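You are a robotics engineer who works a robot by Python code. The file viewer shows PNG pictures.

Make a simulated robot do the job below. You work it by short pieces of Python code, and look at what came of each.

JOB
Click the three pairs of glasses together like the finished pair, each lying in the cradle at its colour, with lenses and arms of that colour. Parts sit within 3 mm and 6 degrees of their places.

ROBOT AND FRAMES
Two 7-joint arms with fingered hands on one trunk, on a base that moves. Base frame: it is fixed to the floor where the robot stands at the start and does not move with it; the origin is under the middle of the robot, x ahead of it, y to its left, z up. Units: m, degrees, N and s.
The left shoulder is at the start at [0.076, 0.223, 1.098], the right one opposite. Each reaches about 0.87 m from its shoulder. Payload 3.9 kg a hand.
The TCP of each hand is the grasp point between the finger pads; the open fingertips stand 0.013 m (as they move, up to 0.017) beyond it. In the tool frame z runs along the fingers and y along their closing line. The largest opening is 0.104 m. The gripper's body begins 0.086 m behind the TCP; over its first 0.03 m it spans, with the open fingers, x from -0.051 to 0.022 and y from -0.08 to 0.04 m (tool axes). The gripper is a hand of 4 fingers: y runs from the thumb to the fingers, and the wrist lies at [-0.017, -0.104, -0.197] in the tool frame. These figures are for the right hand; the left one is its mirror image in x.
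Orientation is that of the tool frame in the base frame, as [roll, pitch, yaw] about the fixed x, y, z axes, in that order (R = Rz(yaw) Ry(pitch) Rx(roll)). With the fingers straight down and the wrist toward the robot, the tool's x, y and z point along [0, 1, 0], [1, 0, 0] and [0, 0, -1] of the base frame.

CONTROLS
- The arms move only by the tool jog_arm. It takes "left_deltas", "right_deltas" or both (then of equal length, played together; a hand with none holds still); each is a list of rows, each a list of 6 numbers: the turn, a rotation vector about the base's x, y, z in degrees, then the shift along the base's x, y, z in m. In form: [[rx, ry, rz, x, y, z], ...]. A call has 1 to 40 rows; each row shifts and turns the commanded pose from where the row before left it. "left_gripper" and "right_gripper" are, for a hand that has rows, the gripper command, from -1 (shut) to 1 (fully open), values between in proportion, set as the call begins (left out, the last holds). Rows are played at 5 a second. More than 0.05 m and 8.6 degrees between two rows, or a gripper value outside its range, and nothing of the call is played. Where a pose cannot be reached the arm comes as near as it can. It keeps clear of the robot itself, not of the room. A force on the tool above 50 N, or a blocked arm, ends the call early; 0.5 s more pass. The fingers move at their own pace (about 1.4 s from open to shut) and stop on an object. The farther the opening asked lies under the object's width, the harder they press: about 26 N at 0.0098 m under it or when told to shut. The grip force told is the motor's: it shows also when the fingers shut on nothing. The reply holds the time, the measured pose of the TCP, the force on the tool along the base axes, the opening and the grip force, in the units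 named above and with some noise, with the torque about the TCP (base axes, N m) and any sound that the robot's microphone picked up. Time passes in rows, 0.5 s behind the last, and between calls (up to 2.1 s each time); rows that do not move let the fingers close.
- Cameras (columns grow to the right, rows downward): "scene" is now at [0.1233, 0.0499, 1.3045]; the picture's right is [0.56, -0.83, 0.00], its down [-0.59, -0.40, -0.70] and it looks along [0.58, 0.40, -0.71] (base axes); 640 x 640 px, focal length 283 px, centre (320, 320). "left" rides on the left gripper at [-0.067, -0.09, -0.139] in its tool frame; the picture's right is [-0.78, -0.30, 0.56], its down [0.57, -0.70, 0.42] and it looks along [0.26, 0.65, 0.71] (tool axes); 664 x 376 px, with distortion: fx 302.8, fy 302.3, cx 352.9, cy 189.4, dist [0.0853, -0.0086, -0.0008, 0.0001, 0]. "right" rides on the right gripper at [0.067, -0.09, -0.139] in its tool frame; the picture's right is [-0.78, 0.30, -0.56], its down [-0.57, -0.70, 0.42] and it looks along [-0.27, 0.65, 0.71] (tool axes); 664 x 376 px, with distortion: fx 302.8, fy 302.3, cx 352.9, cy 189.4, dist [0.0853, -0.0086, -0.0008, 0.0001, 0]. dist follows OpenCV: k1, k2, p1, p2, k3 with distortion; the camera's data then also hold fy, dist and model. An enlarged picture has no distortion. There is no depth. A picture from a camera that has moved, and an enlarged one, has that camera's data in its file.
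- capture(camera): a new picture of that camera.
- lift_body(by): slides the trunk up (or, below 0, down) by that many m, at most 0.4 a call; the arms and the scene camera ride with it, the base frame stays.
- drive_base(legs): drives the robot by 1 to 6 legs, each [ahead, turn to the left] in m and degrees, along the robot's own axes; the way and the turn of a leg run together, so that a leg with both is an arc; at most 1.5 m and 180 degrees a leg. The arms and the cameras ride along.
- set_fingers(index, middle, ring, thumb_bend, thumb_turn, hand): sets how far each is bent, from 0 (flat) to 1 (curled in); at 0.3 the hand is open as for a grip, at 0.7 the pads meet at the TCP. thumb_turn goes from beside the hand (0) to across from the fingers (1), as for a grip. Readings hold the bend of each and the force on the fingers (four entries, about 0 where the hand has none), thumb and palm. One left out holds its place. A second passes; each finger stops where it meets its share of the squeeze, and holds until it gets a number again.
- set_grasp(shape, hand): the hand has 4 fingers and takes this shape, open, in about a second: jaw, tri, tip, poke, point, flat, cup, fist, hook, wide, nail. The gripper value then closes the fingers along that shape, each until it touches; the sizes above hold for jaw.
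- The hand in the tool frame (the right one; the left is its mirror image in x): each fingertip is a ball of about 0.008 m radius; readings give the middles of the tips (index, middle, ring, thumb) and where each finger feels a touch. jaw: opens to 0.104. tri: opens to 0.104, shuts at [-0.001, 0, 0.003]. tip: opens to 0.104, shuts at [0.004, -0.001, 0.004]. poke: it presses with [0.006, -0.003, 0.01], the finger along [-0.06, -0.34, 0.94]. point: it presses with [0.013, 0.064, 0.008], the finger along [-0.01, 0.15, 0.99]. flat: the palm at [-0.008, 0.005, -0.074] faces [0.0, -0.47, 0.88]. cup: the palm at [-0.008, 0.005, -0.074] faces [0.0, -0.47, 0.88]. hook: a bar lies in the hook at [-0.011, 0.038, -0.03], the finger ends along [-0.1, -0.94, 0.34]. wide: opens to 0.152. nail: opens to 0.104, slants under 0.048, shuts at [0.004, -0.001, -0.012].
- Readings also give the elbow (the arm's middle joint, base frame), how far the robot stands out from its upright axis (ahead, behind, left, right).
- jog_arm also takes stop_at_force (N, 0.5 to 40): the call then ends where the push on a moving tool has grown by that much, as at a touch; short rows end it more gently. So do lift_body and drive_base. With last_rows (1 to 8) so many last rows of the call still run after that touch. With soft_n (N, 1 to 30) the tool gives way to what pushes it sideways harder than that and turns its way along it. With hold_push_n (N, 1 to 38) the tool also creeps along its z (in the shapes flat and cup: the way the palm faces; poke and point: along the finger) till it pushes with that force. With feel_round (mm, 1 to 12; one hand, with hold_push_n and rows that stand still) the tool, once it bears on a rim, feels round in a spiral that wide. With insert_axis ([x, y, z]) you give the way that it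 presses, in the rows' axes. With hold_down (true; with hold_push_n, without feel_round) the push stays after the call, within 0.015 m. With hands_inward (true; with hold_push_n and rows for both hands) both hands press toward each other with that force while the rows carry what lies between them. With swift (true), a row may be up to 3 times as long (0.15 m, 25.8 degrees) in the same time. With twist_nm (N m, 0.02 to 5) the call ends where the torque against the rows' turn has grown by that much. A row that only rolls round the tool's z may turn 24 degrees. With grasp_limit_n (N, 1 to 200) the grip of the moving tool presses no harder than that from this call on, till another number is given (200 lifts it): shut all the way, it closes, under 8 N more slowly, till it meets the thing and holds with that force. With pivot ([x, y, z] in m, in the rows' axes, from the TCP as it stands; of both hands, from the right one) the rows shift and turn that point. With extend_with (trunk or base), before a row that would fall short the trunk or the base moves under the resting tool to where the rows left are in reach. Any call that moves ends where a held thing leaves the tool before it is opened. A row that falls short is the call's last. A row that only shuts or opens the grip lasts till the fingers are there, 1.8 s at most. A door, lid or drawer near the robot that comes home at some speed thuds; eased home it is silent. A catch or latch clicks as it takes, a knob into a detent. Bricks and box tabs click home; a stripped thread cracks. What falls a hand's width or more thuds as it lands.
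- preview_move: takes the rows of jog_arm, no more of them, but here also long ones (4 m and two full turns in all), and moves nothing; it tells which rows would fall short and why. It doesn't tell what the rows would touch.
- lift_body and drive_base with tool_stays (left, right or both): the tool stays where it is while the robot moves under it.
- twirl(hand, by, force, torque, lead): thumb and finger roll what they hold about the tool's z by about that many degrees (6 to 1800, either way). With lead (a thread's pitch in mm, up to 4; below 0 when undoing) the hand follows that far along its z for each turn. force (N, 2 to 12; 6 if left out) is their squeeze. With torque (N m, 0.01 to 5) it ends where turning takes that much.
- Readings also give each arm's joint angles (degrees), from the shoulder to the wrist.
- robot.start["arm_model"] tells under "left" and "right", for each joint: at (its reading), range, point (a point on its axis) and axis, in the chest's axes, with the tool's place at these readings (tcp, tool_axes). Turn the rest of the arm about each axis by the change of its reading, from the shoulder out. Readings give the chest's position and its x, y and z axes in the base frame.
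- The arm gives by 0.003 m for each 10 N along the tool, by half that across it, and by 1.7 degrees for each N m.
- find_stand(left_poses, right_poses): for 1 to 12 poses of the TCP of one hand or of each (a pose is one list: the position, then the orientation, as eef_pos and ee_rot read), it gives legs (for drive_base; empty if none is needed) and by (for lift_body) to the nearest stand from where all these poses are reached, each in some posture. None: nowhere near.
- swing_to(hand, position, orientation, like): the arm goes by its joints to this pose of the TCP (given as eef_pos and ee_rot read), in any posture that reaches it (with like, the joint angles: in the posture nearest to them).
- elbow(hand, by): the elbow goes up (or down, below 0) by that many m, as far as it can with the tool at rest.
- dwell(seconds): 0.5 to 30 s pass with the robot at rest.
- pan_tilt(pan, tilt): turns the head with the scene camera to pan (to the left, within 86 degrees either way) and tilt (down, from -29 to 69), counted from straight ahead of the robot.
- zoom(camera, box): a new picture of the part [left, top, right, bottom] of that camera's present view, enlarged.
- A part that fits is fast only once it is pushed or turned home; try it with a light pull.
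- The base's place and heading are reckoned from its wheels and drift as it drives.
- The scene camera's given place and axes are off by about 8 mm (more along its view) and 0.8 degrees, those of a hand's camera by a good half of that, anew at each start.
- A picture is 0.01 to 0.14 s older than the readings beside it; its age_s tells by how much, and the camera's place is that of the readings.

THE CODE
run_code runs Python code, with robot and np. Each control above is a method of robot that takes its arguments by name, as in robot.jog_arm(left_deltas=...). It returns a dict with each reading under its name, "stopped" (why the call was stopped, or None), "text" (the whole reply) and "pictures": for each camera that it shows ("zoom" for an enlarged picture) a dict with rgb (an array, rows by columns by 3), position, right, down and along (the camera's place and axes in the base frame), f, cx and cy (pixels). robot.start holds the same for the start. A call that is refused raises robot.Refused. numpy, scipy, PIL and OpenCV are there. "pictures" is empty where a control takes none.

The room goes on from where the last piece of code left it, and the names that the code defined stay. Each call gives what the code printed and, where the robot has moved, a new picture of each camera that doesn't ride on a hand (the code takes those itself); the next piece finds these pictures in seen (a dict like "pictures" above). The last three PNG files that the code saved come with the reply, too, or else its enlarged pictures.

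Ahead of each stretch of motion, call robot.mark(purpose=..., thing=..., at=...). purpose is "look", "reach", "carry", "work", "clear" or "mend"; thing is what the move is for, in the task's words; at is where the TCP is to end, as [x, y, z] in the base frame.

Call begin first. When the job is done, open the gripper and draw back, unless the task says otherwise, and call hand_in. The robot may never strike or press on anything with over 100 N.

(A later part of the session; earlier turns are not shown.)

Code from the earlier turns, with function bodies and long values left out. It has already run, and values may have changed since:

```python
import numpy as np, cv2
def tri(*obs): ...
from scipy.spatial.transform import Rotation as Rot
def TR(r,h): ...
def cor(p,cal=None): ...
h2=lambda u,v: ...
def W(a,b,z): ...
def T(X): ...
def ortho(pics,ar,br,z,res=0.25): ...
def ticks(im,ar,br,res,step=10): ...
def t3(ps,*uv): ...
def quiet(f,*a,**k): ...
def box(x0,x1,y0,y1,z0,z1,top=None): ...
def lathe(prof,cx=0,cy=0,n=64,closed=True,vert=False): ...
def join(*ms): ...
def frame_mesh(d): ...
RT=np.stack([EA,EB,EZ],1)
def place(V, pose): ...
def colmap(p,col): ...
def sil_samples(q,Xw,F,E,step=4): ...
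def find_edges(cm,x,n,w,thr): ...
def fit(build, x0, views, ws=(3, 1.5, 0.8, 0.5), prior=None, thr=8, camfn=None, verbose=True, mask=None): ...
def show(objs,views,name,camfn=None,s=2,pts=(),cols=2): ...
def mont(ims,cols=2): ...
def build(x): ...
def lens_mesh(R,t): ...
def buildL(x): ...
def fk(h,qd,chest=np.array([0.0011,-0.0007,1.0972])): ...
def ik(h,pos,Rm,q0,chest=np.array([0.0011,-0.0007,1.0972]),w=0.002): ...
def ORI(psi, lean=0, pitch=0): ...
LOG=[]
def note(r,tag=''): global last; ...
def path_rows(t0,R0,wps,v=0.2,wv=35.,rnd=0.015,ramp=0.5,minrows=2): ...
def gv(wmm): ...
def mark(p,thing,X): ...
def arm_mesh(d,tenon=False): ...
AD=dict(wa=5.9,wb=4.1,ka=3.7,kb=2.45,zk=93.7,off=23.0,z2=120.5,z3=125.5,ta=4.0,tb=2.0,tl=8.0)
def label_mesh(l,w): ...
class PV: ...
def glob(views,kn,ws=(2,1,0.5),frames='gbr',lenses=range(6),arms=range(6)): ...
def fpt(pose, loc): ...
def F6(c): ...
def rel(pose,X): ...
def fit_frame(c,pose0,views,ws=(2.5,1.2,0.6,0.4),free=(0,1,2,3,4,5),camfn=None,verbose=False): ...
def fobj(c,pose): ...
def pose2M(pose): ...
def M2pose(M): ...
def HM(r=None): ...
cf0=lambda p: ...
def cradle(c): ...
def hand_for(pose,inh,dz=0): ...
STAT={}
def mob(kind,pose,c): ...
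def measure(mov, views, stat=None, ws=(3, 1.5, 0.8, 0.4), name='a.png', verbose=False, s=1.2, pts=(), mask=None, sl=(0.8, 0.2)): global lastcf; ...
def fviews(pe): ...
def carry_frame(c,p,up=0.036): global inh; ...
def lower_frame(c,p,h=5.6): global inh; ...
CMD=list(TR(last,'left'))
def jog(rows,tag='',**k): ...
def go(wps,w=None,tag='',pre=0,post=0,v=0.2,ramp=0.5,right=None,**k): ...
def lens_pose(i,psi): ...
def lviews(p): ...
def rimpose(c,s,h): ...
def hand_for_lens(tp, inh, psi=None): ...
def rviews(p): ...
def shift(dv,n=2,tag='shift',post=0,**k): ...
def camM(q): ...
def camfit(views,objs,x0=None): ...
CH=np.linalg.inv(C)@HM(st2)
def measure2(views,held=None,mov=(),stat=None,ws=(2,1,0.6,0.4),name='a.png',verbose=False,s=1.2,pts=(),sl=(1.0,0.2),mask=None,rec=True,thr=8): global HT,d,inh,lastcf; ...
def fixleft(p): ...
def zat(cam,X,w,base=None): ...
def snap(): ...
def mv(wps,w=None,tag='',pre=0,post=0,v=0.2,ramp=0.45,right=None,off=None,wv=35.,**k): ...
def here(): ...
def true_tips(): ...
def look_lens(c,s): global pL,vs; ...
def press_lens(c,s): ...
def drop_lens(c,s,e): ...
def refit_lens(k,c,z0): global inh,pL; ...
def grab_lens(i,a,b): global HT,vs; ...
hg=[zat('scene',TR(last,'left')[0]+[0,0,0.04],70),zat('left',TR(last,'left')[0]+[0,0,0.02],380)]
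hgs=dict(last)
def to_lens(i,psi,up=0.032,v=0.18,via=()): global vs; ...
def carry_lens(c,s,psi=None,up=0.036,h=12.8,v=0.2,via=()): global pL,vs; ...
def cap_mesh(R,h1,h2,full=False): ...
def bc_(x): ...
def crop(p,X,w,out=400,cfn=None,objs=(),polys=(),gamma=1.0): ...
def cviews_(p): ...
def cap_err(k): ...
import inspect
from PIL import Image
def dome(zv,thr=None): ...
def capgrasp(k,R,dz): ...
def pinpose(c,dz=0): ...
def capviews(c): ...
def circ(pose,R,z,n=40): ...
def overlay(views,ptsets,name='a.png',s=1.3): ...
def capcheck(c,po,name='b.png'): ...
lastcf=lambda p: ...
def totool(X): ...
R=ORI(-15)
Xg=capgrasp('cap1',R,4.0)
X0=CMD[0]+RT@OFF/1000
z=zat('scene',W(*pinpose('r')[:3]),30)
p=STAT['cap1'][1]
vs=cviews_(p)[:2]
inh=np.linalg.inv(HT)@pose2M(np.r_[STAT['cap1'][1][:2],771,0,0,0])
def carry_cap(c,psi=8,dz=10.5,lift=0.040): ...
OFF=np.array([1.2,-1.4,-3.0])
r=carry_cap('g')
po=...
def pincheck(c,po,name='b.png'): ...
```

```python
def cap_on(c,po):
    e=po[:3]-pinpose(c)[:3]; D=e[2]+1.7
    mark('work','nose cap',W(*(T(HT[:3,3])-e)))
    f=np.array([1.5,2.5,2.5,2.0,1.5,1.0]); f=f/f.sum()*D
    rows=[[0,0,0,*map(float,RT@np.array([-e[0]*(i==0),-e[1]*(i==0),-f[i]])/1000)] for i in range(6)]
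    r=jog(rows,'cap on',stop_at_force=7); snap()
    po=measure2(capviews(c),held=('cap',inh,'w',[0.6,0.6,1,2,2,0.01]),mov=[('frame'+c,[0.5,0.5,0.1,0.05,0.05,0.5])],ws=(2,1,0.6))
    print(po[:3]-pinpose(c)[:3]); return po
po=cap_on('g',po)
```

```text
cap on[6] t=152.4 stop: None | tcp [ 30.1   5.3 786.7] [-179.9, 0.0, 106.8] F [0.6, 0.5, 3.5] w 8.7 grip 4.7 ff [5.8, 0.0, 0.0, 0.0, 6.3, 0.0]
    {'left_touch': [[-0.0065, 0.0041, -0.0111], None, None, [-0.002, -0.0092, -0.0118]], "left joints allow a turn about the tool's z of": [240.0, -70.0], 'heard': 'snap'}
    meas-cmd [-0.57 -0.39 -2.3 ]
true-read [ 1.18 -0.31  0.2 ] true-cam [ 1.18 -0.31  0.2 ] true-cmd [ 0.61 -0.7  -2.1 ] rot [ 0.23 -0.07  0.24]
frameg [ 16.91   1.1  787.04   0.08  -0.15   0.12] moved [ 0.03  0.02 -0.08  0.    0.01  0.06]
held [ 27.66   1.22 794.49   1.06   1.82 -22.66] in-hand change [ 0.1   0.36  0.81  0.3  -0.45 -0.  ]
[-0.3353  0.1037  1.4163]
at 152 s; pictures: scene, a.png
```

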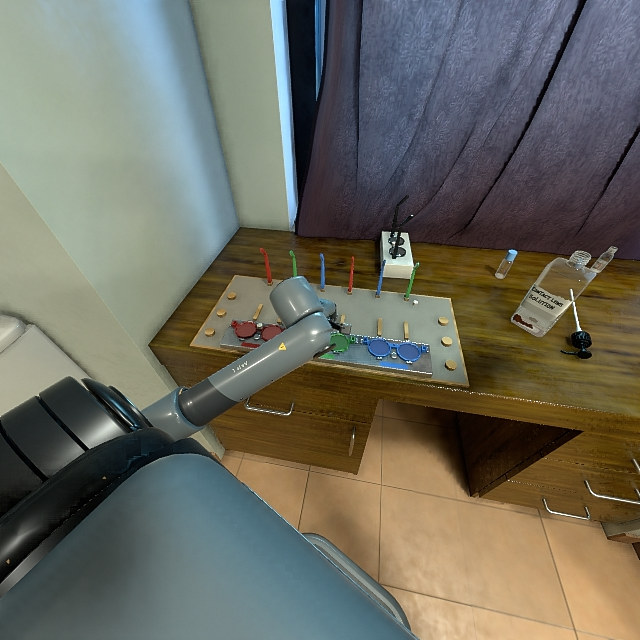

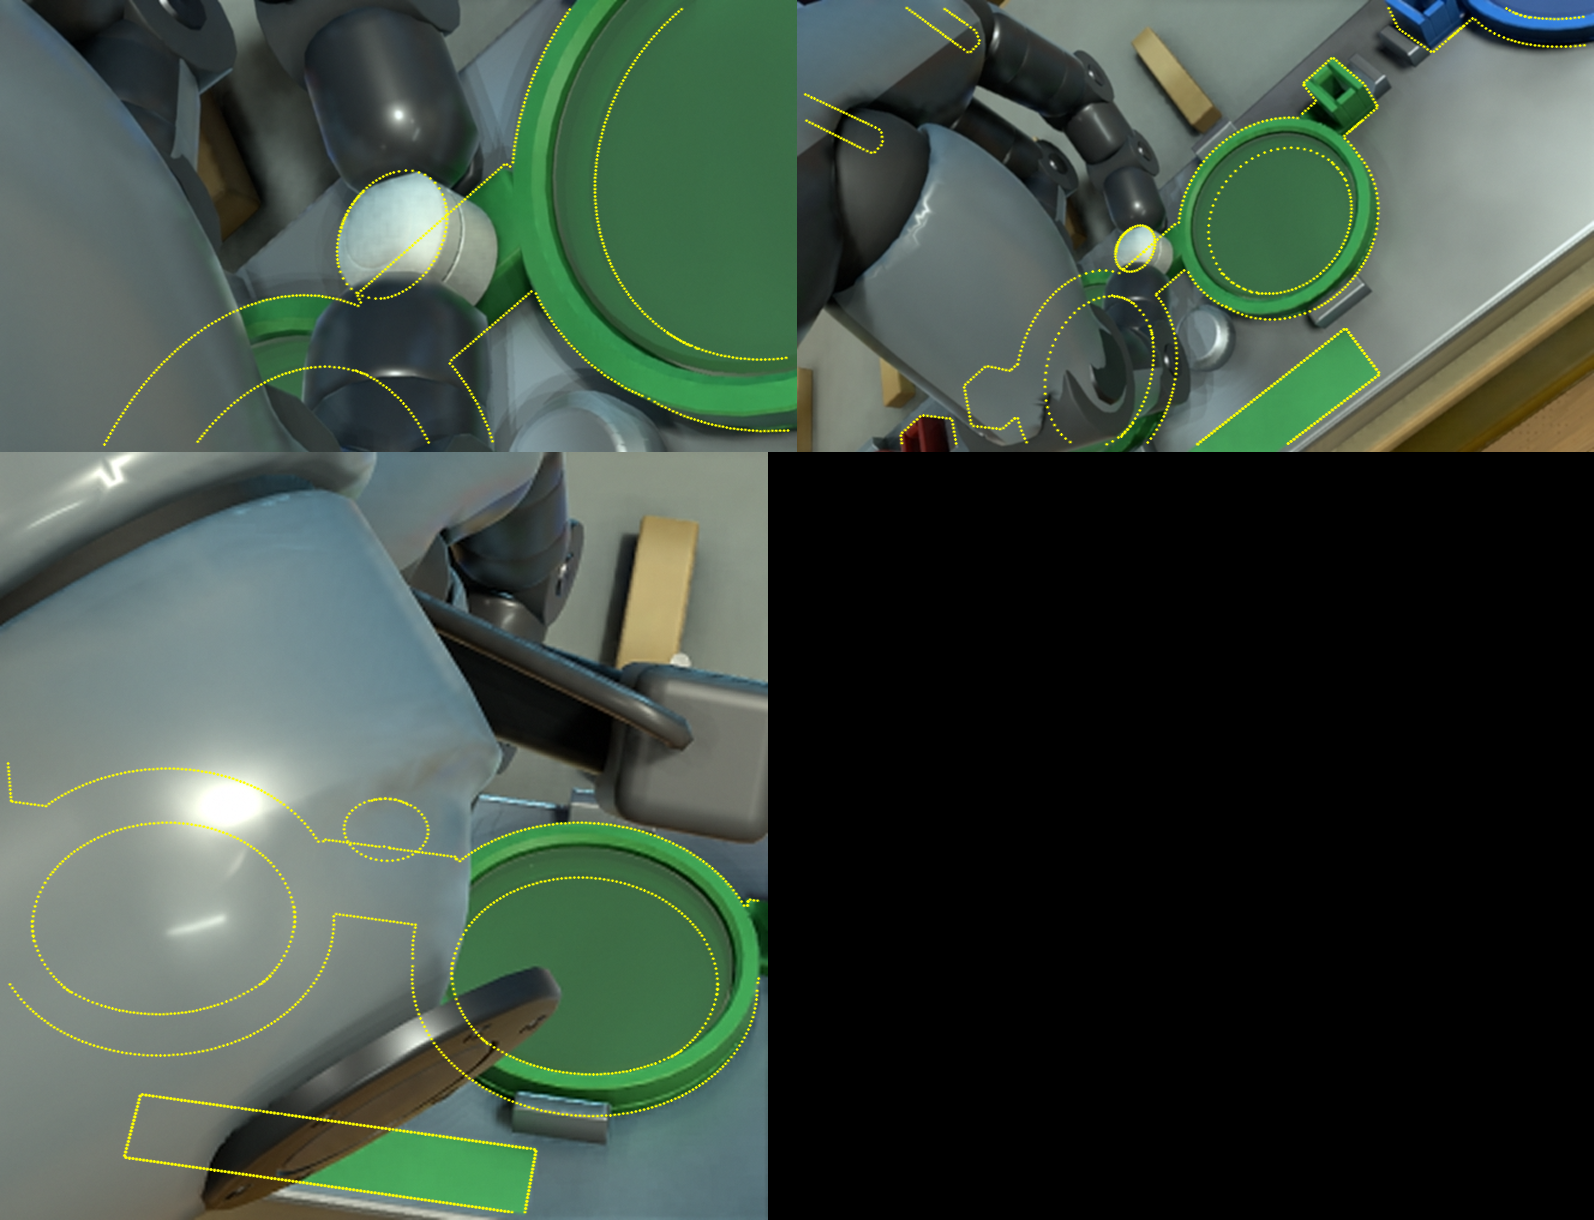

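```python
STAT['capg']=('cap',pinpose('g',0.6),'w')
print('shoulder',T(np.array([0.076,0.223,1.098])))
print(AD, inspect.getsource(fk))
q0=last['left_joint angles']
def ORIA(psi,lean):  # lean: top of hand toward +a, about the tray's b axis
    return RT@Rot.from_euler('y',lean,degrees=True).as_matrix()@RT.T@ORI(psi)
for lean in (0,18):
  for nm,X in [('arm%d'%i,W(*(STAT['arm%d'%i][1][:3]+[0,0,92]))) for i in range(6)]+[('sock%d'%b,W(30,b,891)) for b in (229,96,67,-65,-94,-227)]:
    R=ORIA(71,lean); q,e=ik('left',X,R,[10,60,20,80,60,-60,-30]); t,Rr,a1,a2=fk('left',q,np.array([0.0011,-0.0007,1.0972]))
    print(lean,nm,np.round(q),'err %.1f'%e,'wrist',np.round(T(X+R@np.array([0.017,-0.104,-0.197]))))
print(type(hg),type(hgs))
```

```text
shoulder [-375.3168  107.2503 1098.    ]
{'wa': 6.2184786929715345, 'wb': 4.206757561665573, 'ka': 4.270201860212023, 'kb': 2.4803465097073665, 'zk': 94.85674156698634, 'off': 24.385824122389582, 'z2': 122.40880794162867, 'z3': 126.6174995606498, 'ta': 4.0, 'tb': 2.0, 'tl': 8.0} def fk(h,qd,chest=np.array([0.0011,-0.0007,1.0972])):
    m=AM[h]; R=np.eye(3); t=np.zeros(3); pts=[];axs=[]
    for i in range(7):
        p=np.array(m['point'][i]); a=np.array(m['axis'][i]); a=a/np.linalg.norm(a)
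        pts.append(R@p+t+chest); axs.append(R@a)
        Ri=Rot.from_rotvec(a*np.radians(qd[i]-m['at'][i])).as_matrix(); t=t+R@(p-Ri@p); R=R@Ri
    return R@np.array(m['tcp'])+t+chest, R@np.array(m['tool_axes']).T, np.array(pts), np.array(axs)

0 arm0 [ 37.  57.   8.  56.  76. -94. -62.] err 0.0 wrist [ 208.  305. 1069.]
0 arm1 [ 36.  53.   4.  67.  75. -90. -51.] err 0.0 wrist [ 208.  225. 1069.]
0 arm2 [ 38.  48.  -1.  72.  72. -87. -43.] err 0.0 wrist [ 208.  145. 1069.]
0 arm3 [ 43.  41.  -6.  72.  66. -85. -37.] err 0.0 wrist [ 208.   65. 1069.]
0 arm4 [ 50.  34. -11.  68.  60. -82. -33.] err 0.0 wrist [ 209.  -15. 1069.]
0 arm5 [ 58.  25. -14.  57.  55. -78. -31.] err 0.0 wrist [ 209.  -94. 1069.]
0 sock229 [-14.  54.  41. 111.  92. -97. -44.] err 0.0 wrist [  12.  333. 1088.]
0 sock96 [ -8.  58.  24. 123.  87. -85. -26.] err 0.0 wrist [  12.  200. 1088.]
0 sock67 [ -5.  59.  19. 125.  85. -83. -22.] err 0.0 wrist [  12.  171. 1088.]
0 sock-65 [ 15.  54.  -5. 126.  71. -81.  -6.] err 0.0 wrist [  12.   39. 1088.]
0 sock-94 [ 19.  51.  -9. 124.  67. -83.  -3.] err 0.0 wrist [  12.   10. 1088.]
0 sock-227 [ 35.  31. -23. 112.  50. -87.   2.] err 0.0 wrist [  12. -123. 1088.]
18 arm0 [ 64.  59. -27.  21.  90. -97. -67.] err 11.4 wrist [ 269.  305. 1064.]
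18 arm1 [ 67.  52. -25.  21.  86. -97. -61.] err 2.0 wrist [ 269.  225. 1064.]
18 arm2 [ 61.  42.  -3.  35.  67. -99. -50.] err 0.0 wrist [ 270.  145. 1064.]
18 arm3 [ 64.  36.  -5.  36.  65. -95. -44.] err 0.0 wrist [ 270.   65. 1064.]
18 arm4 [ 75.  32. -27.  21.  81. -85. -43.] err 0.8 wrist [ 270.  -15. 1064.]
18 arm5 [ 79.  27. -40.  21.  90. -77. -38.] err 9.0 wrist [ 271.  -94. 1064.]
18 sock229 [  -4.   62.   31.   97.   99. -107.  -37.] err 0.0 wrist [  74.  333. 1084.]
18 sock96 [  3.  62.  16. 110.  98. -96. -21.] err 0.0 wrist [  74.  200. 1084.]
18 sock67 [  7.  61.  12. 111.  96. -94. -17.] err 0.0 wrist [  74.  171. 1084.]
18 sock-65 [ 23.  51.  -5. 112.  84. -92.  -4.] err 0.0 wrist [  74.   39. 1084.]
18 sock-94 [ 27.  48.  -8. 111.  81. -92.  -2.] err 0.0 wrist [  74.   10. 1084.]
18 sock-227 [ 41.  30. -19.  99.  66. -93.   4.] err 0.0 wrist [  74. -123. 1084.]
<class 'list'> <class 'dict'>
at 152 s; pictures: none, as the robot has not moved
```

```python
print([type(h) for h in hg], hgs.keys())
def sh(h):
    if isinstance(h,dict): return {k:(type(v).__name__) for k,v in h.items()}
    return [type(x).__name__ for x in h]
print([sh(h) for h in hg][:2])
ims=[]
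for h in hg+[hgs]:
    for v in ([h] if isinstance(h,dict) else h):
        if isinstance(v,dict) and 'rgb' in v: ims.append(Image.fromarray(v['rgb']))
M=Image.new('RGB',(sum(i.width for i in ims),max(i.height for i in ims))); x=0
for i in ims: M.paste(i,(x,0)); x+=i.width
M.save('a.png'); print(len(ims))
print([ (i,l[0], l[1].get('left_shape'), l[1].get('left_gripper_width')) for i,l in enumerate(LOG)][-22:])
```

```text
[<class 'dict'>, <class 'dict'>] dict_keys(['stopped', 'text', 'time', 'left_eef_pos', 'left_ee_rot', 'left_wrist_force', 'left_ft_torque', 'left_gripper_width', 'left_grip_force', 'left_shape', 'left_bend', 'left_finger forces', 'left_fingertips', 'left_touch', 'left_joint angles', 'left_elbow', 'right_eef_pos', 'right_ee_rot', 'right_wrist_force', 'right_ft_torque', 'right_gripper_width', 'right_grip_force', 'right_shape', 'right_bend', 'right_finger forces', 'right_fingertips', 'right_joint angles', 'right_elbow', "left joints allow a turn about the tool's z of", 'trunk travel left (down, up)', 'robot x, y, heading', 'stands out', 'chest position', 'chest axes', 'head pan, tilt', 'heard', 'pictures'])
[{'position': 'ndarray', 'right': 'ndarray', 'down': 'ndarray', 'along': 'ndarray', 'f': 'float', 'cx': 'float', 'cy': 'float', 'age_s': 'float', 'rgb': 'ndarray', 'cam': 'str'}, {'position': 'ndarray', 'right': 'ndarray', 'down': 'ndarray', 'along': 'ndarray', 'f': 'float', 'cx': 'float', 'cy': 'float', 'age_s': 'float', 'rgb': 'ndarray', 'cam': 'str'}]
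2
[(52, 'at lens[22]', 'tip', 0.0567), (53, 'close[5]', 'tip', 0.0399), (54, 'over rim[20]', 'tip', 0.0404), (55, 'release[3]', 'tip', 0.0488), (56, 'raise[2]', 'tip', 0.05), (57, 'press[9]', 'tip', 0.0001), (58, 'rise[4]', 'tip', 0.0001), (59, 'nail', 'nail', 0.0939), (60, 'over cap[14]', 'nail', 0.0235), (61, 'down[5]', 'nail', 0.0235), (62, 'to cap[8]', 'nail', 0.0235), (63, 'centre[1]', 'nail', 0.0235), (64, 'touch[3]', 'nail', 0.0235), (65, 'pinch[3]', 'nail', 0.0082), (66, 'cap over pin[12]', 'nail', 0.0079), (67, 'cap on[6]', 'nail', 0.0082), (68, 'open[2]', 'nail', 0.0172), (69, 'to cap1[13]', 'nail', 0.0245), (70, 'touch[2]', 'nail', 0.0245), (71, 'pinch[3]', 'nail', 0.0106), (72, 'cap over pin[12]', 'nail', 0.0083), (73, 'cap on[6]', 'nail', 0.0087)]
at 152 s; pictures: a.png
```

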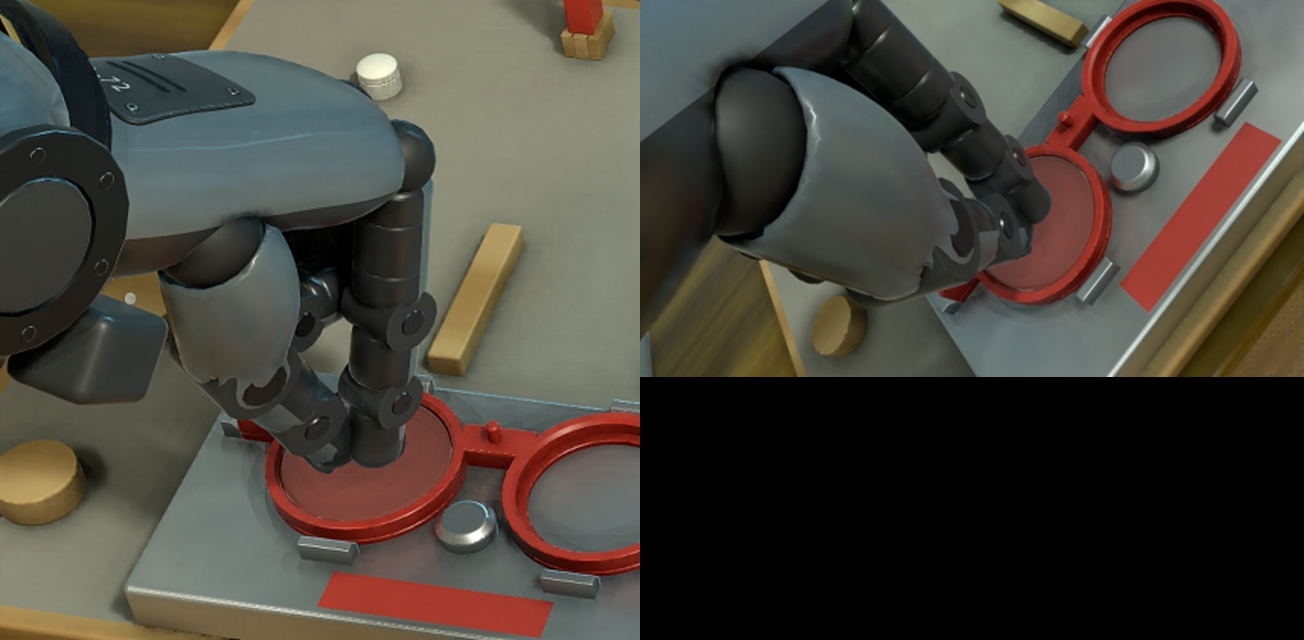

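```python
t_,R_=TR(hgs,'left'); Hh=np.eye(4); Hh[:3,:3]=R_; Hh[:3,3]=t_
qS,qL=cor(hg[0]),cor(hg[1]); Hh=camM(qL)@CH
def tt(X): return np.round((np.linalg.inv(Hh)@np.r_[X,1])[:3]*1000,1)
for nm,a,b in [('DIP',(402,405),(380,153)),('PIP',(412,322),(327,97)),('IP',(317,428),(362,220)),('MP',(265,388),(322,228))]:
    X,e=tri((qS,*a),(qL,*b)); print(nm,tt(X),e)
print(hgs['left_fingertips'],hgs['left_bend'])
for i,l in enumerate(LOG):
    if l[1].get('left_shape')=='tip' and l[1]['left_gripper_width']<0.03: print(i,l[0],l[1]['left_gripper_width'],l[1]['left_fingertips'][0],l[1]['left_fingertips'][3],l[1]['left_bend'])
```

```text
DIP [-17.2   4.9 -14.1] [0.2, 0.2]
PIP [-17.2  15.  -35.8] [0.1, 0.1]
IP [ -7.5 -14.9 -19.1] [0.7, 0.7]
MP [-12.8 -29.5 -49.1] [0.3, 0.3]
[[-0.0065, 0.0026, 0.0037], [0.0102, -0.0024, -0.0507], [0.0303, -0.0062, -0.0589], [0.0033, -0.0055, 0.0025]] [0.71, 0.96, 0.98, 0.7, 1.0]
26 press[14] 0.0 [-0.0067, 0.0006, 0.0033] [0.0026, -0.0033, 0.0013] [0.71, 1.0, 1.0, 0.72, 1.0]
32 press[9] 0.0001 [-0.0068, -0.0011, 0.0032] [0.0038, -0.0038, 0.0024] [0.71, 0.98, 0.99, 0.7, 1.0]
38 press[9] 0.0 [-0.0074, -0.0011, 0.0027] [0.0034, -0.0067, 0.0022] [0.71, 1.0, 1.0, 0.71, 1.0]
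45 press[9] 0.0 [-0.0059, 0.0002, 0.0028] [0.0028, -0.0052, 0.0015] [0.71, 1.0, 1.0, 0.71, 1.0]
51 press[9] 0.0 [-0.0065, 0.0026, 0.0037] [0.0033, -0.0055, 0.0025] [0.71, 0.96, 0.98, 0.7, 1.0]
57 press[9] 0.0001 [-0.0072, 0.0003, 0.0039] [0.0035, -0.0045, 0.0013] [0.71, 1.0, 1.0, 0.7, 1.0]
58 rise[4] 0.0001 [-0.0072, 0.0003, 0.0039] [0.0039, -0.0038, 0.0018] [0.71, 1.0, 1.0, 0.7, 1.0]
at 152 s; pictures: none, as the robot has not moved
```

```python
mark('clear','nose cap',CMD[0]+np.array([0,0,0.05]))
r=jog([[0,0,0,0,0,0.0012],[0.]*6],'open',left_gripper=gv(24))
OFF=np.array([1.0,-0.8,-3.0])
X0=CMD[0]+RT@OFF/1000
r=mv([(X0+np.array([0,0,0.022]),CMD[1],0.08),(W(45,-10,845),ORI(18))],tag='rise',v=0.14,ramp=0.3)
r=note(robot.set_grasp(shape='tip',hand='left'),'tip')
print(last['left_fingertips'],last['left_gripper_width'])
snap()
measure2([zat('left',W(20,-20,795),500),zat('left',W(28,1,800),120),zat('scene',W(20,-40,795),100)],mov=[('frameg',[0.5,0.5,0.1,0.05,0.05,0.5]),('capg',[0.3,0.3,2,2,2,0.01])],ws=(2,1,0.6))
print(STAT['capg'][1][:3]-pinpose('g')[:3])
```

```text
open[2] t=153.3 stop: None | tcp [ 31.7   4.4 786.6] [-179.7, 0.0, 106.8] F [0.6, 0.3, 0.8] w 16.6 grip 0.1 ff [0.0, 0.0, 0.0, 0.0, 1.7, 0.0]
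    {'left_touch': [None, None, None, [0.0008, -0.017, -0.006]], "left joints allow a turn about the tool's z of": [240.0, -70.0]}
    meas-cmd [ 1.03 -1.22 -3.6 ]
rise[5] t=154.7 stop: None | tcp [ 44.4  -8.9 843.4] [-180.0, -0.4, 96.5] F [-0.4, 0.6, -0.2] w 25.5 grip 0.2 ff [0.0, 0.0, 0.1, 0.1, 0.0, 0.1]
    {"left joints allow a turn about the tool's z of": [230.0, -40.0]}
    meas-cmd [ 0.39  0.35 -4.6 ]
    read-target [-0.61  1.15 -1.6 ] elbow [-271.  253.  871.] chest z 1.0971 [2.9, 38.8, -7.9, 131.3, 22.0, -89.8, 35.4]
tip t=155.6 stop: None | tcp [ 44.5  -8.9 843.3] [-180.0, -0.3, 96.6] F [-0.3, -0.2, 0.7] w 95.3 grip 0.1 ff [0.0, 0.1, 0.1, 0.1, 0.0, 0.0]
[[-0.0126, 0.0563, 0.0043], [0.0107, -0.0029, -0.046], [0.03, -0.0063, -0.054], [-0.0004, -0.058, 0.0015]] 0.0953
true-read [ 0.32 -0.73  0.19] true-cam [ 0.32 -0.73  0.19] true-cmd [ 0.8  -0.43 -4.51] rot [ 0.37 -0.04  0.23]
frameg [ 16.83   1.09 787.08   0.08  -0.15   0.1 ] moved [-0.08 -0.    0.04  0.   -0.   -0.03]
capg [ 27.86   1.07 794.48   0.31  -0.84  -0.  ] moved [-0.13 -0.04  0.81  0.31 -0.84 -0.  ]
[-0.0521 -0.0305  1.3669]
at 156 s; pictures: scene, a.png
```

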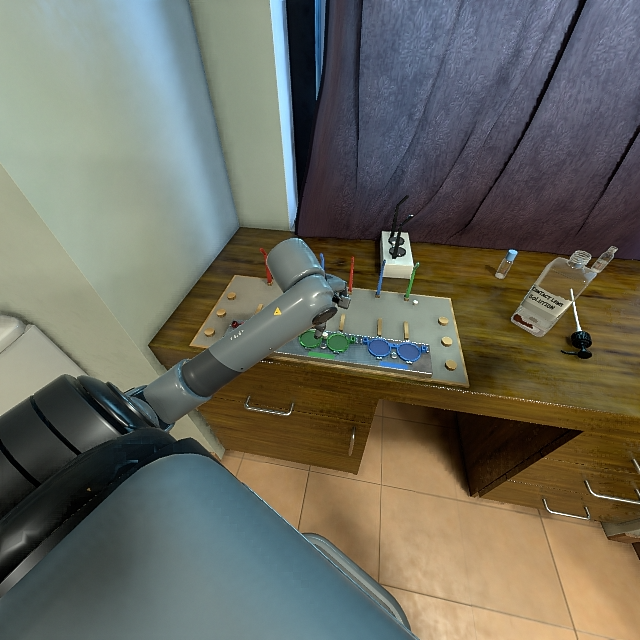

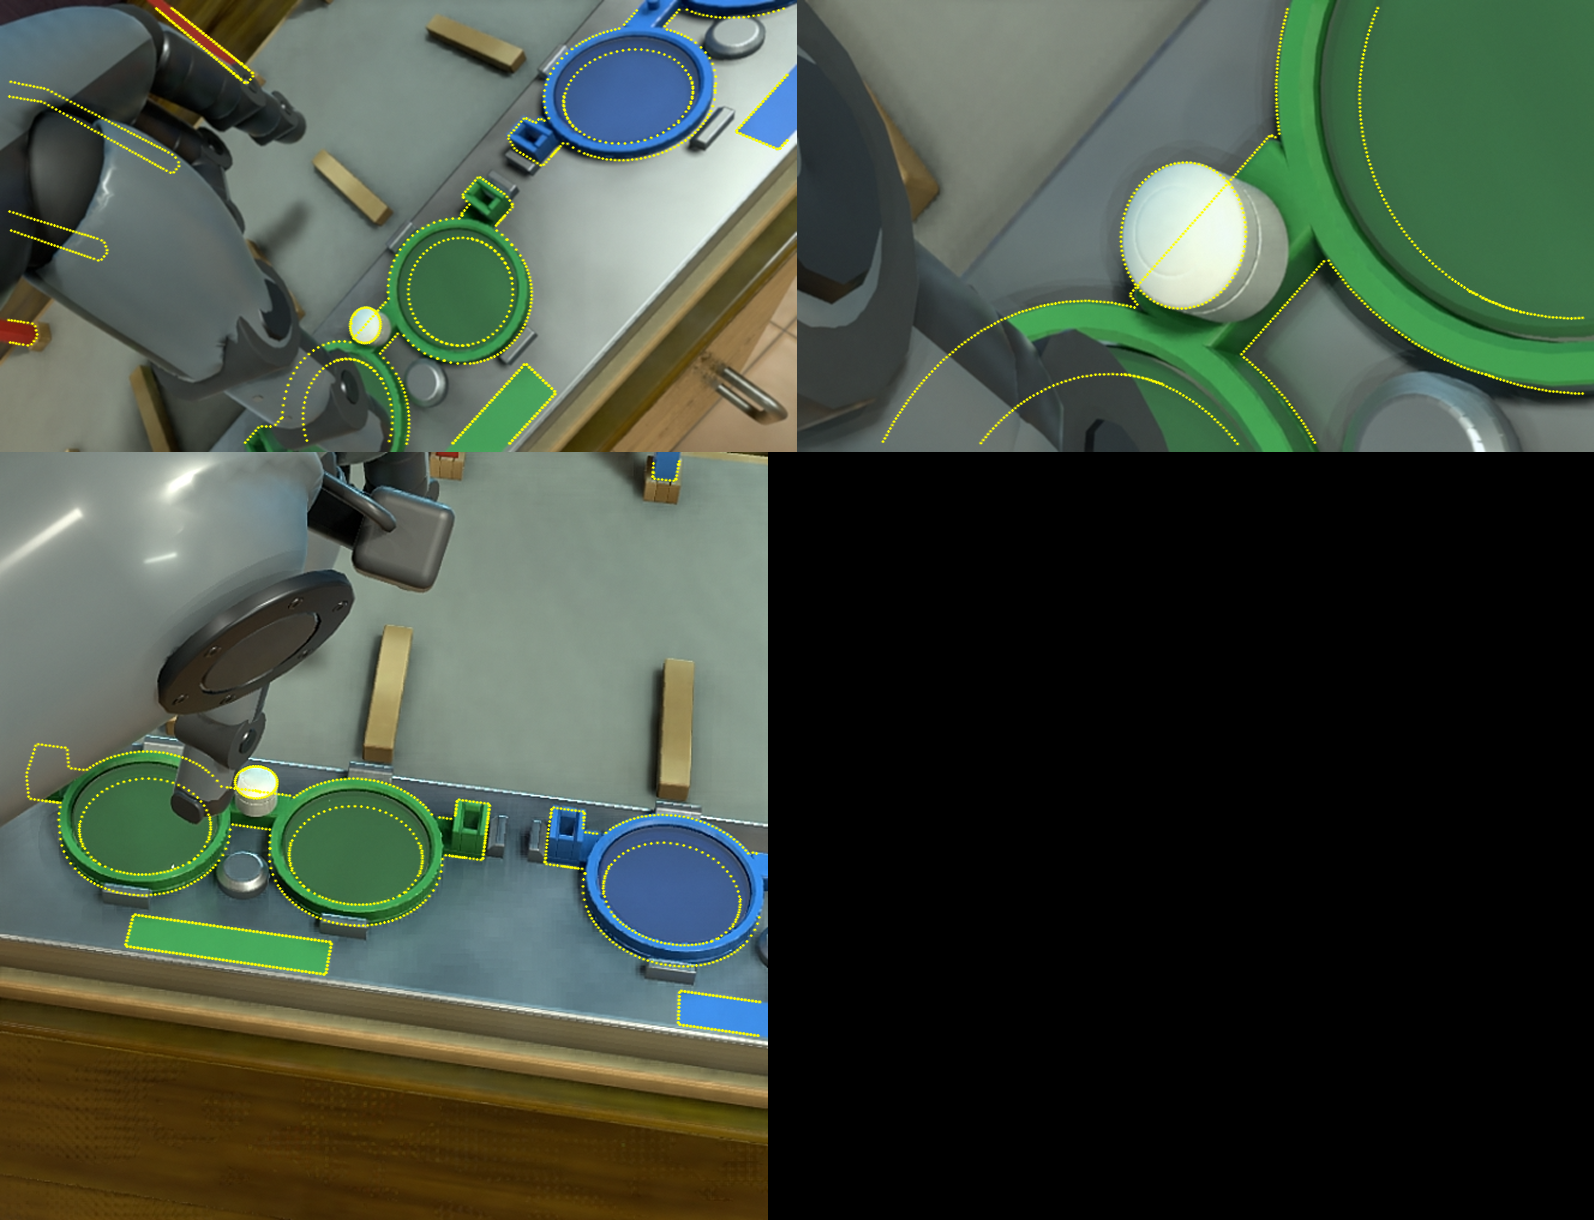

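```python
PP=np.array([-0.0035,0.0,0.003]); HP=91.0; PSI=66
def armgrasp(k,R,dz=0): return fpt(STAT[k][1],[0,0,HP+dz])-R@PP
def arm_err(k): return T(HT[:3,3]+HT[:3,:3]@PP)-T(fpt(STAT[k][1],[0,0,HP]))
R=ORI(PSI); Xg=armgrasp('arm5',R); print(T(Xg),STAT['arm5'])
OFF=np.array([1.0,-0.5,-3.5])
wps=[(W(105,-100,932),ORI(45)),(Xg+RT@np.array([-25,0,62])/1000,R),(Xg+RT@np.array([0,0,42])/1000,R,0.12),(Xg,R,0.07)]
o=RT@OFF/1000
rows=path_rows(CMD[0],CMD[1],[(x[0]-o,)+tuple(x[1:]) for x in wps],v=0.2,ramp=0.4)
print(np.round([T(CMD[0]+o+s) for s in np.cumsum(np.array(rows)[:,3:],0)]))
print(robot.preview_move(left_deltas=rows)['text'])
```

```text
[ 230.5078 -196.9281  873.5414] ('arm', array([ 226.6841, -198.1994,  779.5437,    0.0932,    0.395 ,   -0.3931]), 'g')
[[  49.  -15.  850.]
 [  60.  -32.  866.]
 [  75.  -55.  888.]
 [  90.  -78.  911.]
 [ 109. -102.  927.]
 [ 134. -128.  933.]
 [ 162. -155.  934.]
 [ 190. -181.  934.]
 [ 213. -195.  927.]
 [ 227. -197.  914.]
 [ 231. -197.  900.]
 [ 231. -197.  886.]
 [ 231. -197.  877.]
 [ 231. -197.  874.]]
every row is in reach
left fingertips at the last pose, as now bent (base frame): [[0.786, 0.15, 0.869], [0.758, 0.205, 0.919], [0.768, 0.222, 0.927], [0.709, 0.234, 0.872]]
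at 156 s; pictures: scene
```

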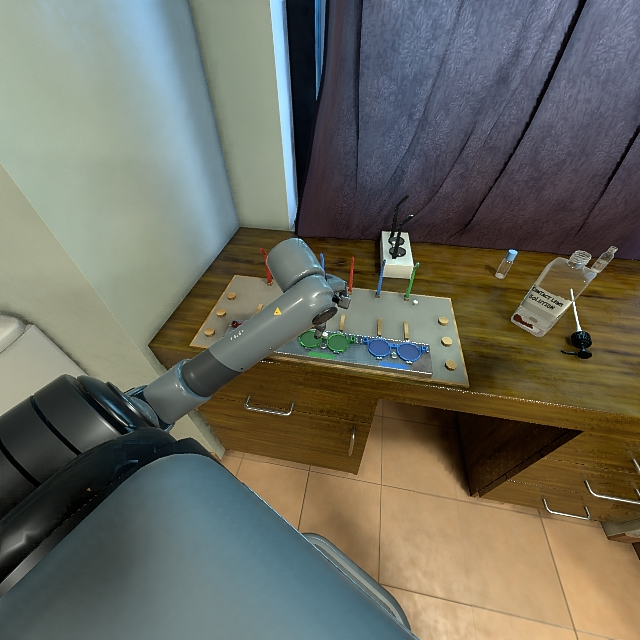

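```python
mark('reach','green arm',Xg)
r=mv(wps,w=20,tag='to arm5',v=0.2,ramp=0.4)
print(r['left_fingertips'])
snap()
def armviews(p,sw=110): return [zat('left',fpt(p,[0,0,95]),260),zat('left',fpt(p,[0,0,25]),200),zat('left',fpt(p,[-60,0,0]),600),zat('scene',fpt(p,[0,0,65]),sw)]
measure2(armviews(STAT['arm5'][1],80),mov=[('arm5',[0.5,0.5,0.3,0.5,0.5,1])],ws=(2.5,1.2,0.6),s=1.1)
print(arm_err('arm5'))
```

```text
to arm5[14] t=159.0 stop: None | tcp [ 230.3 -197.3  873.1] [-179.7, 0.1, 48.4] F [0.2, 0.0, -0.6] w 20.5 grip 0.0 ff [0.1, 0.1, 0.0, 0.0, 0.1, 0.0]
    {"left joints allow a turn about the tool's z of": [20.0, -120.0]}
    meas-cmd [ 0.82 -0.83 -3.94]
    read-target [-0.18 -0.33 -0.44] elbow [ -97.   73. 1000.] chest z 1.0971 [57.8, 29.5, -21.2, 59.7, 58.3, -73.9, -22.7]
[[-0.0078, 0.0166, 0.0055], [0.0109, -0.0044, -0.0462], [0.03, -0.0063, -0.054], [-0.0007, -0.0183, 0.0016]]
true-read [-1.66  0.62  0.44] true-cam [-1.66  0.62  0.44] true-cmd [-0.84 -0.22 -3.5 ] rot [0.02 0.32 0.24]
arm5 [ 226.7  -198.06  779.37    0.22    0.68   -0.41] moved [ 0.02  0.14 -0.17  0.13  0.29 -0.02]
[-2.3276  0.3391  0.1928]
at 159 s; pictures: scene, a.png
```

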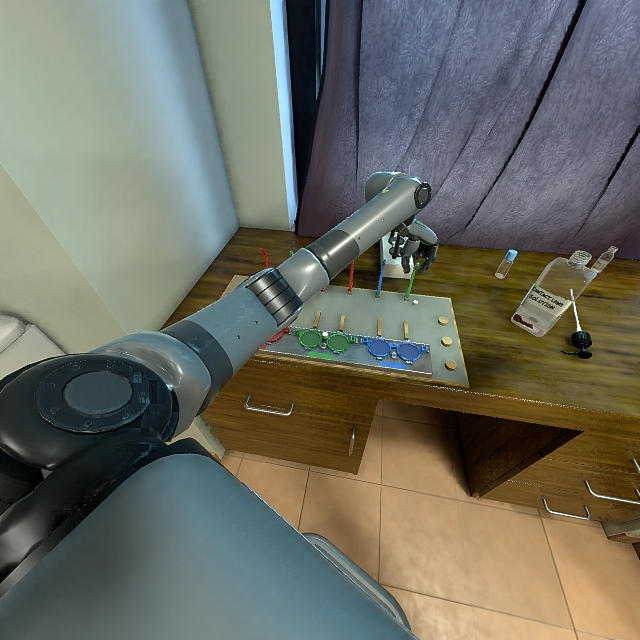

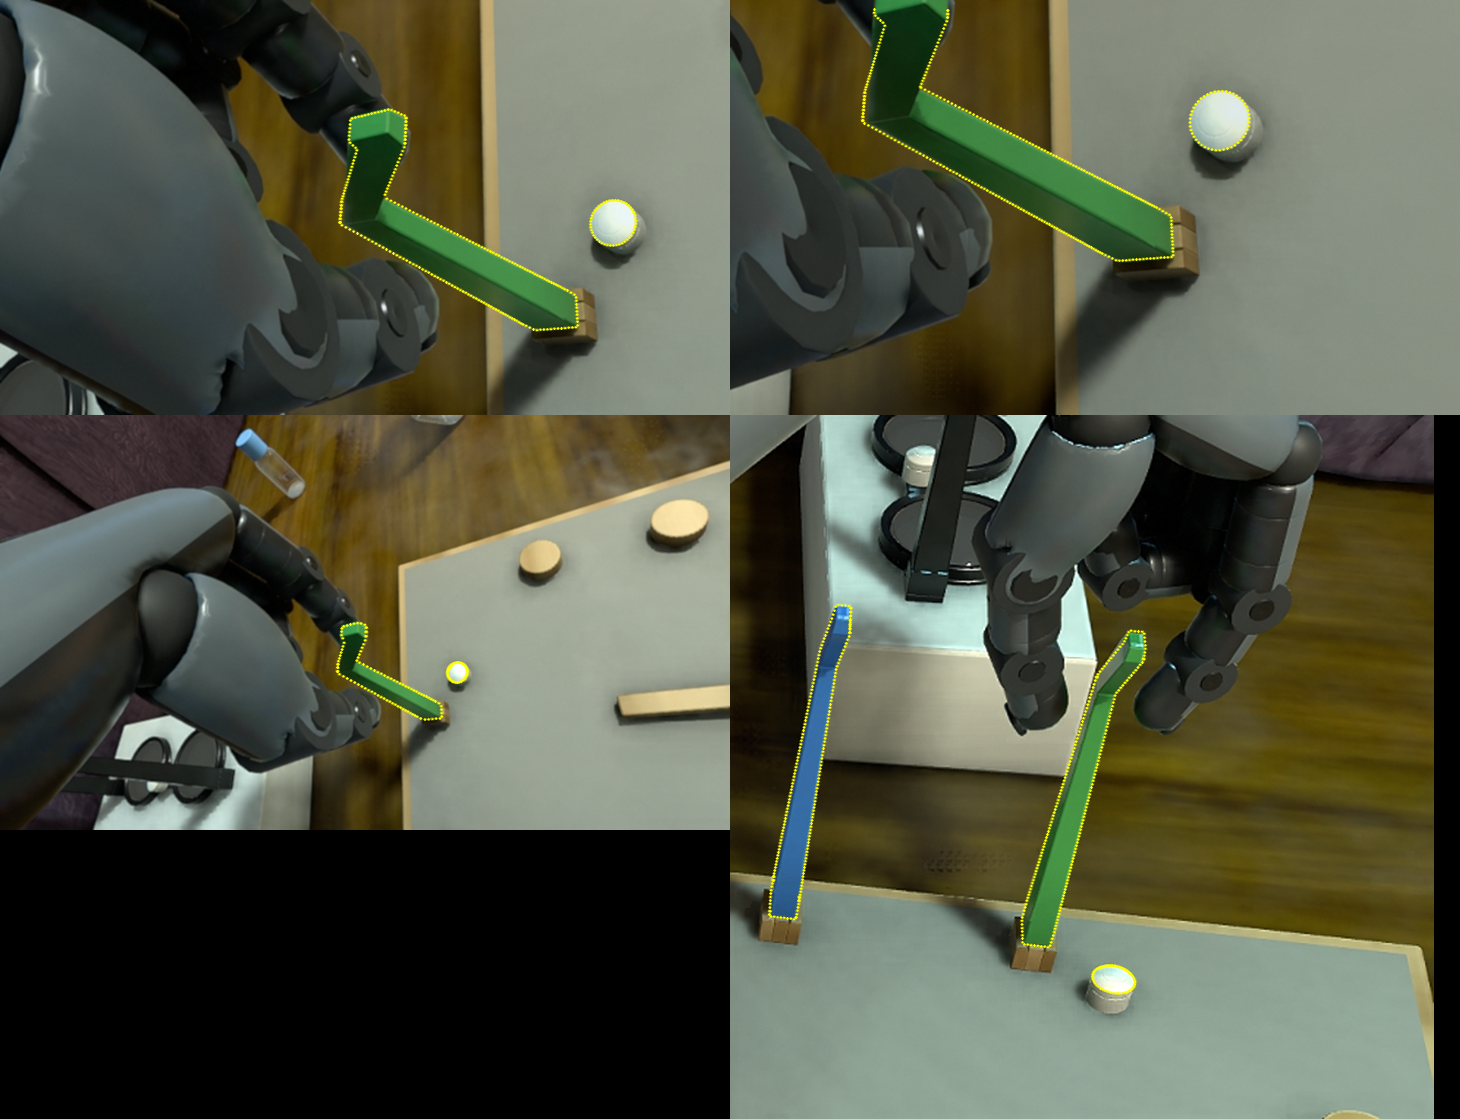

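```python
for i,l in enumerate(LOG):
    if l[1].get('left_shape')=='tip':
        f=np.array(l[1]['left_fingertips'])*1000; print(i,l[0],'w %.1f'%(l[1]['left_gripper_width']*1000),'g',l[1]['left_grip_force'],f[0],f[3],'dz %.1f dx %.1f'%(f[0,2]-f[3,2],f[0,0]-f[3,0]),l[1]['left_bend'][0],l[1]['left_bend'][3])
X=fpt(STAT['arm5'][1],[0,0,98])
v2=[zat('left',X,130),zat('scene',X,26)]
f=np.array(last['left_fingertips']); C=[HT[:3,3]+HT[:3,:3]@f[i] for i in (0,3)]
def ball(q,c,r): 
    d=c-q['position']; d/=np.linalg.norm(d); u=np.cross(d,[0,0,1.]); u/=np.linalg.norm(u); w=np.cross(d,u); return [c+r*(np.cos(t)*u+np.sin(t)*w) for t in np.linspace(0,6.28,40)]
q=lastcf(v2[1])
overlay(v2[1:],[(ball(q,C[0],0.0073),'yellow'),(ball(q,C[1],0.0085),'yellow'),(C,'red'),([fpt(STAT['arm5'][1],[0,0,HP])],'magenta')],s=1.5)
```

```text
0 tip w 98.1 g 0.0 [-12.   57.8   3.5] [ -0.4 -59.6   0.7] dz 2.8 dx -11.6 0.32 0.3
1 above green[7] w 63.4 g 0.1 [-9.8 37.9  4.6] [ -0.2 -39.6   3.4] dz 1.2 dx -9.6 0.46 0.45
2 at green[8] w 63.4 g 0.0 [-9.8 37.9  4.6] [ -0.2 -39.6   3.4] dz 1.2 dx -9.6 0.46 0.45
3 close w 46.5 g 10.1 [-9.2 27.7  4.2] [  1.  -32.8   2.9] dz 1.3 dx -10.2 0.54 0.5
4 lift[4] w 35.6 g 9.7 [-9.1 23.4  3.8] [  1.1 -29.6   3.1] dz 0.7 dx -10.2 0.59 0.55
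5 over cradle[13] w 35.6 g 10.0 [-9.1 23.4  3.8] [  1.1 -29.6   3.1] dz 0.7 dx -10.2 0.59 0.55
6 lower[7] w 35.5 g 10.1 [-8.7 21.5  4.1] [  0.4 -30.2   3.9] dz 0.2 dx -9.1 0.59 0.55
7 release w 42.9 g 0.1 [-9.5 26.4  3.8] [  0.6 -33.5   3.2] dz 0.6 dx -10.1 0.56 0.52
8 at blue[11] w 65.3 g 0.0 [-9.9 37.3  4.2] [  0.  -39.3   3.4] dz 0.8 dx -9.9 0.47 0.43
9 close w 48.0 g 4.6 [-9.  27.7  4.5] [  1.3 -36.9   2.4] dz 2.1 dx -10.3 0.55 0.49
10 over cradle[15] w 48.5 g 4.4 [-9.  27.7  4.5] [  0.2 -37.3   2.4] dz 2.1 dx -9.2 0.55 0.49
11 lower[4] w 48.5 g 4.6 [-9.  27.7  4.5] [  0.2 -37.3   2.4] dz 2.1 dx -9.2 0.55 0.49
12 release w 61.1 g 0.1 [-9.5 35.6  4.3] [  0.6 -41.9   2.7] dz 1.6 dx -10.1 0.48 0.45
13 at red[11] w 62.1 g 0.1 [-10.2  37.    3.8] [ -0.8 -40.    3.3] dz 0.5 dx -9.4 0.48 0.45
14 close w 46.8 g 5.5 [-9.1 28.   3.2] [  1.6 -35.2   2.7] dz 0.5 dx -10.7 0.54 0.51
15 over cradle[20] w 46.9 g 5.9 [-9.1 28.   3.2] [ -0.3 -35.4   2.8] dz 0.4 dx -8.8 0.54 0.5
16 lower[4] w 46.9 g 6.1 [-9.1 28.   3.2] [ -0.3 -35.4   2.8] dz 0.4 dx -8.8 0.54 0.5
17 release[2] w 56.1 g 0.1 [-9.5 33.7  3.8] [ -0.2 -37.3   2.5] dz 1.3 dx -9.3 0.49 0.48
18 at lens[13] w 56.1 g 0.1 [-9.5 33.7  3.8] [ -0.2 -37.3   2.5] dz 1.3 dx -9.3 0.49 0.48
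19 close[5] w 40.6 g 4.5 [-9.3 24.4  3.9] [ -0.4 -31.4   3.4] dz 0.5 dx -8.9 0.56 0.52
20 over rim[15] w 40.6 g 4.2 [-9.3 24.4  3.9] [ -0.4 -31.4   3.4] dz 0.5 dx -8.9 0.56 0.52
21 lower[2] w 40.6 g 4.2 [-9.3 24.4  3.9] [ -0.4 -31.4   3.4] dz 0.5 dx -8.9 0.56 0.52
22 centre[2] w 40.6 g 3.5 [-9.3 24.4  3.9] [ -0.4 -31.4   3.4] dz 0.5 dx -8.9 0.56 0.52
23 centre[2] w 40.6 g 3.6 [-9.3 24.4  3.9] [ -0.4 -31.4   3.4] dz 0.5 dx -8.9 0.56 0.52
24 release[2] w 49.1 g 0.0 [-10.5  30.9   3.9] [ -0.1 -34.    3.6] dz 0.3 dx -10.4 0.51 0.5
25 raise[2] w 49.2 g 0.0 [-10.5  30.9   3.9] [ -0.1 -34.    3.6] dz 0.3 dx -10.4 0.51 0.5
26 press[14] w 0.0 g 15.1 [-6.7  0.6  3.3] [ 2.6 -3.3  1.3] dz 2.0 dx -9.3 0.71 0.72
27 at lens[17] w 53.8 g 0.0 [-9.9 33.7  4.2] [  0.3 -37.6   2.8] dz 1.4 dx -10.2 0.5 0.5
28 close[5] w 41.3 g 3.7 [-9.2 26.   4.1] [  0.7 -30.5   2.5] dz 1.6 dx -9.9 0.56 0.54
29 over rim[17] w 41.1 g 3.6 [-9.2 26.   4.1] [  0.7 -30.5   2.5] dz 1.6 dx -9.9 0.56 0.54
30 release[3] w 47.8 g 0.1 [-10.1  30.3   3.6] [  1.1 -33.6   3.2] dz 0.4 dx -11.2 0.52 0.51
31 raise[2] w 49.7 g 0.1 [-10.1  30.3   3.6] [  0.6 -34.1   2. ] dz 1.6 dx -10.7 0.52 0.51
32 press[9] w 0.1 g 14.8 [-6.8 -1.1  3.2] [ 3.8 -3.8  2.4] dz 0.8 dx -10.6 0.71 0.7
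33 at lens[18] w 56.3 g 0.0 [-10.5  33.9   4.2] [ -0.5 -36.4   3.2] dz 1.0 dx -10.0 0.49 0.48
34 close[5] w 39.7 g 4.0 [-8.9 25.1  4.3] [ -0.2 -31.5   3.1] dz 1.2 dx -8.7 0.56 0.53
35 over rim[19] w 39.8 g 3.5 [-9.2 25.4  3.4] [ -0.2 -31.5   3.1] dz 0.3 dx -9.0 0.56 0.53
36 release[3] w 48.6 g 0.1 [-10.   30.9   5.1] [ -0.1 -35.6   2.9] dz 2.2 dx -9.9 0.51 0.52
37 raise[2] w 49.2 g 0.1 [-10.1  32.1   5.2] [  0.4 -34.6   2.5] dz 2.7 dx -10.5 0.51 0.5
38 press[9] w 0.0 g 15.7 [-7.4 -1.1  2.7] [ 3.4 -6.7  2.2] dz 0.5 dx -10.8 0.71 0.71
39 at lens[16] w 54.7 g 0.1 [-10.   33.1   3.8] [ -0.7 -36.    2.7] dz 1.1 dx -9.3 0.49 0.49
40 close[5] w 41.7 g 3.8 [-8.8 26.5  4. ] [  1.1 -29.1   2.6] dz 1.4 dx -9.9 0.55 0.54
41 over rim[12] w 40.4 g 3.4 [-8.8 26.5  4. ] [ -0.7 -29.6   2.6] dz 1.4 dx -8.1 0.56 0.55
42 centre[1] w 40.4 g 4.0 [-8.8 26.5  4. ] [ -0.7 -29.6   2.6] dz 1.4 dx -8.1 0.56 0.55
43 release[3] w 49.8 g 0.0 [-10.6  31.    3.6] [  0.4 -33.4   3.3] dz 0.3 dx -11.0 0.52 0.5
44 raise[2] w 50.2 g 0.1 [-10.6  31.    3.6] [  0.7 -34.1   2.1] dz 1.5 dx -11.3 0.52 0.5
45 press[9] w 0.0 g 14.8 [-5.9  0.2  2.8] [ 2.8 -5.2  1.5] dz 1.3 dx -8.7 0.71 0.71
46 at lens[13] w 56.1 g 0.1 [-10.1  33.6   4.3] [  0.4 -37.    2.9] dz 1.4 dx -10.5 0.49 0.48
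47 close[5] w 40.8 g 3.7 [-9.8 26.   4.5] [ -0.1 -31.1   2.9] dz 1.6 dx -9.7 0.56 0.54
48 over rim[21] w 40.6 g 3.2 [-9.8 26.   4.5] [ -0.1 -31.1   2.9] dz 1.6 dx -9.7 0.56 0.54
49 release[3] w 49.6 g 0.1 [-10.1  31.    4.4] [ -0.7 -34.3   3. ] dz 1.4 dx -9.4 0.52 0.51
50 raise[2] w 49.6 g 0.1 [-10.1  31.    4.4] [ -0.7 -34.3   3. ] dz 1.4 dx -9.4 0.52 0.51
51 press[9] w 0.0 g 14.7 [-6.5  2.6  3.7] [ 3.3 -5.5  2.5] dz 1.2 dx -9.8 0.71 0.7
52 at lens[22] w 56.7 g 0.0 [-9.7 35.1  4.4] [  0.4 -36.7   2. ] dz 2.4 dx -10.1 0.49 0.48
53 close[5] w 39.9 g 3.4 [-9.5 25.8  4.2] [  0.  -29.7   3.1] dz 1.1 dx -9.5 0.56 0.54
54 over rim[20] w 40.4 g 3.6 [-9.5 25.8  4.2] [ -0.9 -30.    3.7] dz 0.5 dx -8.6 0.56 0.53
55 release[3] w 48.8 g 0.1 [-9.9 31.5  3.7] [  0.7 -34.    2.6] dz 1.1 dx -10.6 0.51 0.52
56 raise[2] w 50.0 g 0.0 [-9.4 32.4  4.2] [  0.7 -34.    2.6] dz 1.6 dx -10.1 0.51 0.5
57 press[9] w 0.1 g 15.0 [-7.2  0.3  3.9] [ 3.5 -4.5  1.3] dz 2.6 dx -10.7 0.71 0.7
58 rise[4] w 0.1 g 15.0 [-7.2  0.3  3.9] [ 3.9 -3.8  1.8] dz 2.1 dx -11.1 0.71 0.7
76 tip w 95.3 g 0.1 [-12.6  56.3   4.3] [ -0.4 -58.    1.5] dz 2.8 dx -12.2 0.32 0.35
77 to arm5[14] w 20.5 g 0.0 [-7.8 16.6  5.5] [ -0.7 -18.3   1.6] dz 3.9 dx -7.1 0.62 0.61
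at 159 s; pictures: a.png
```

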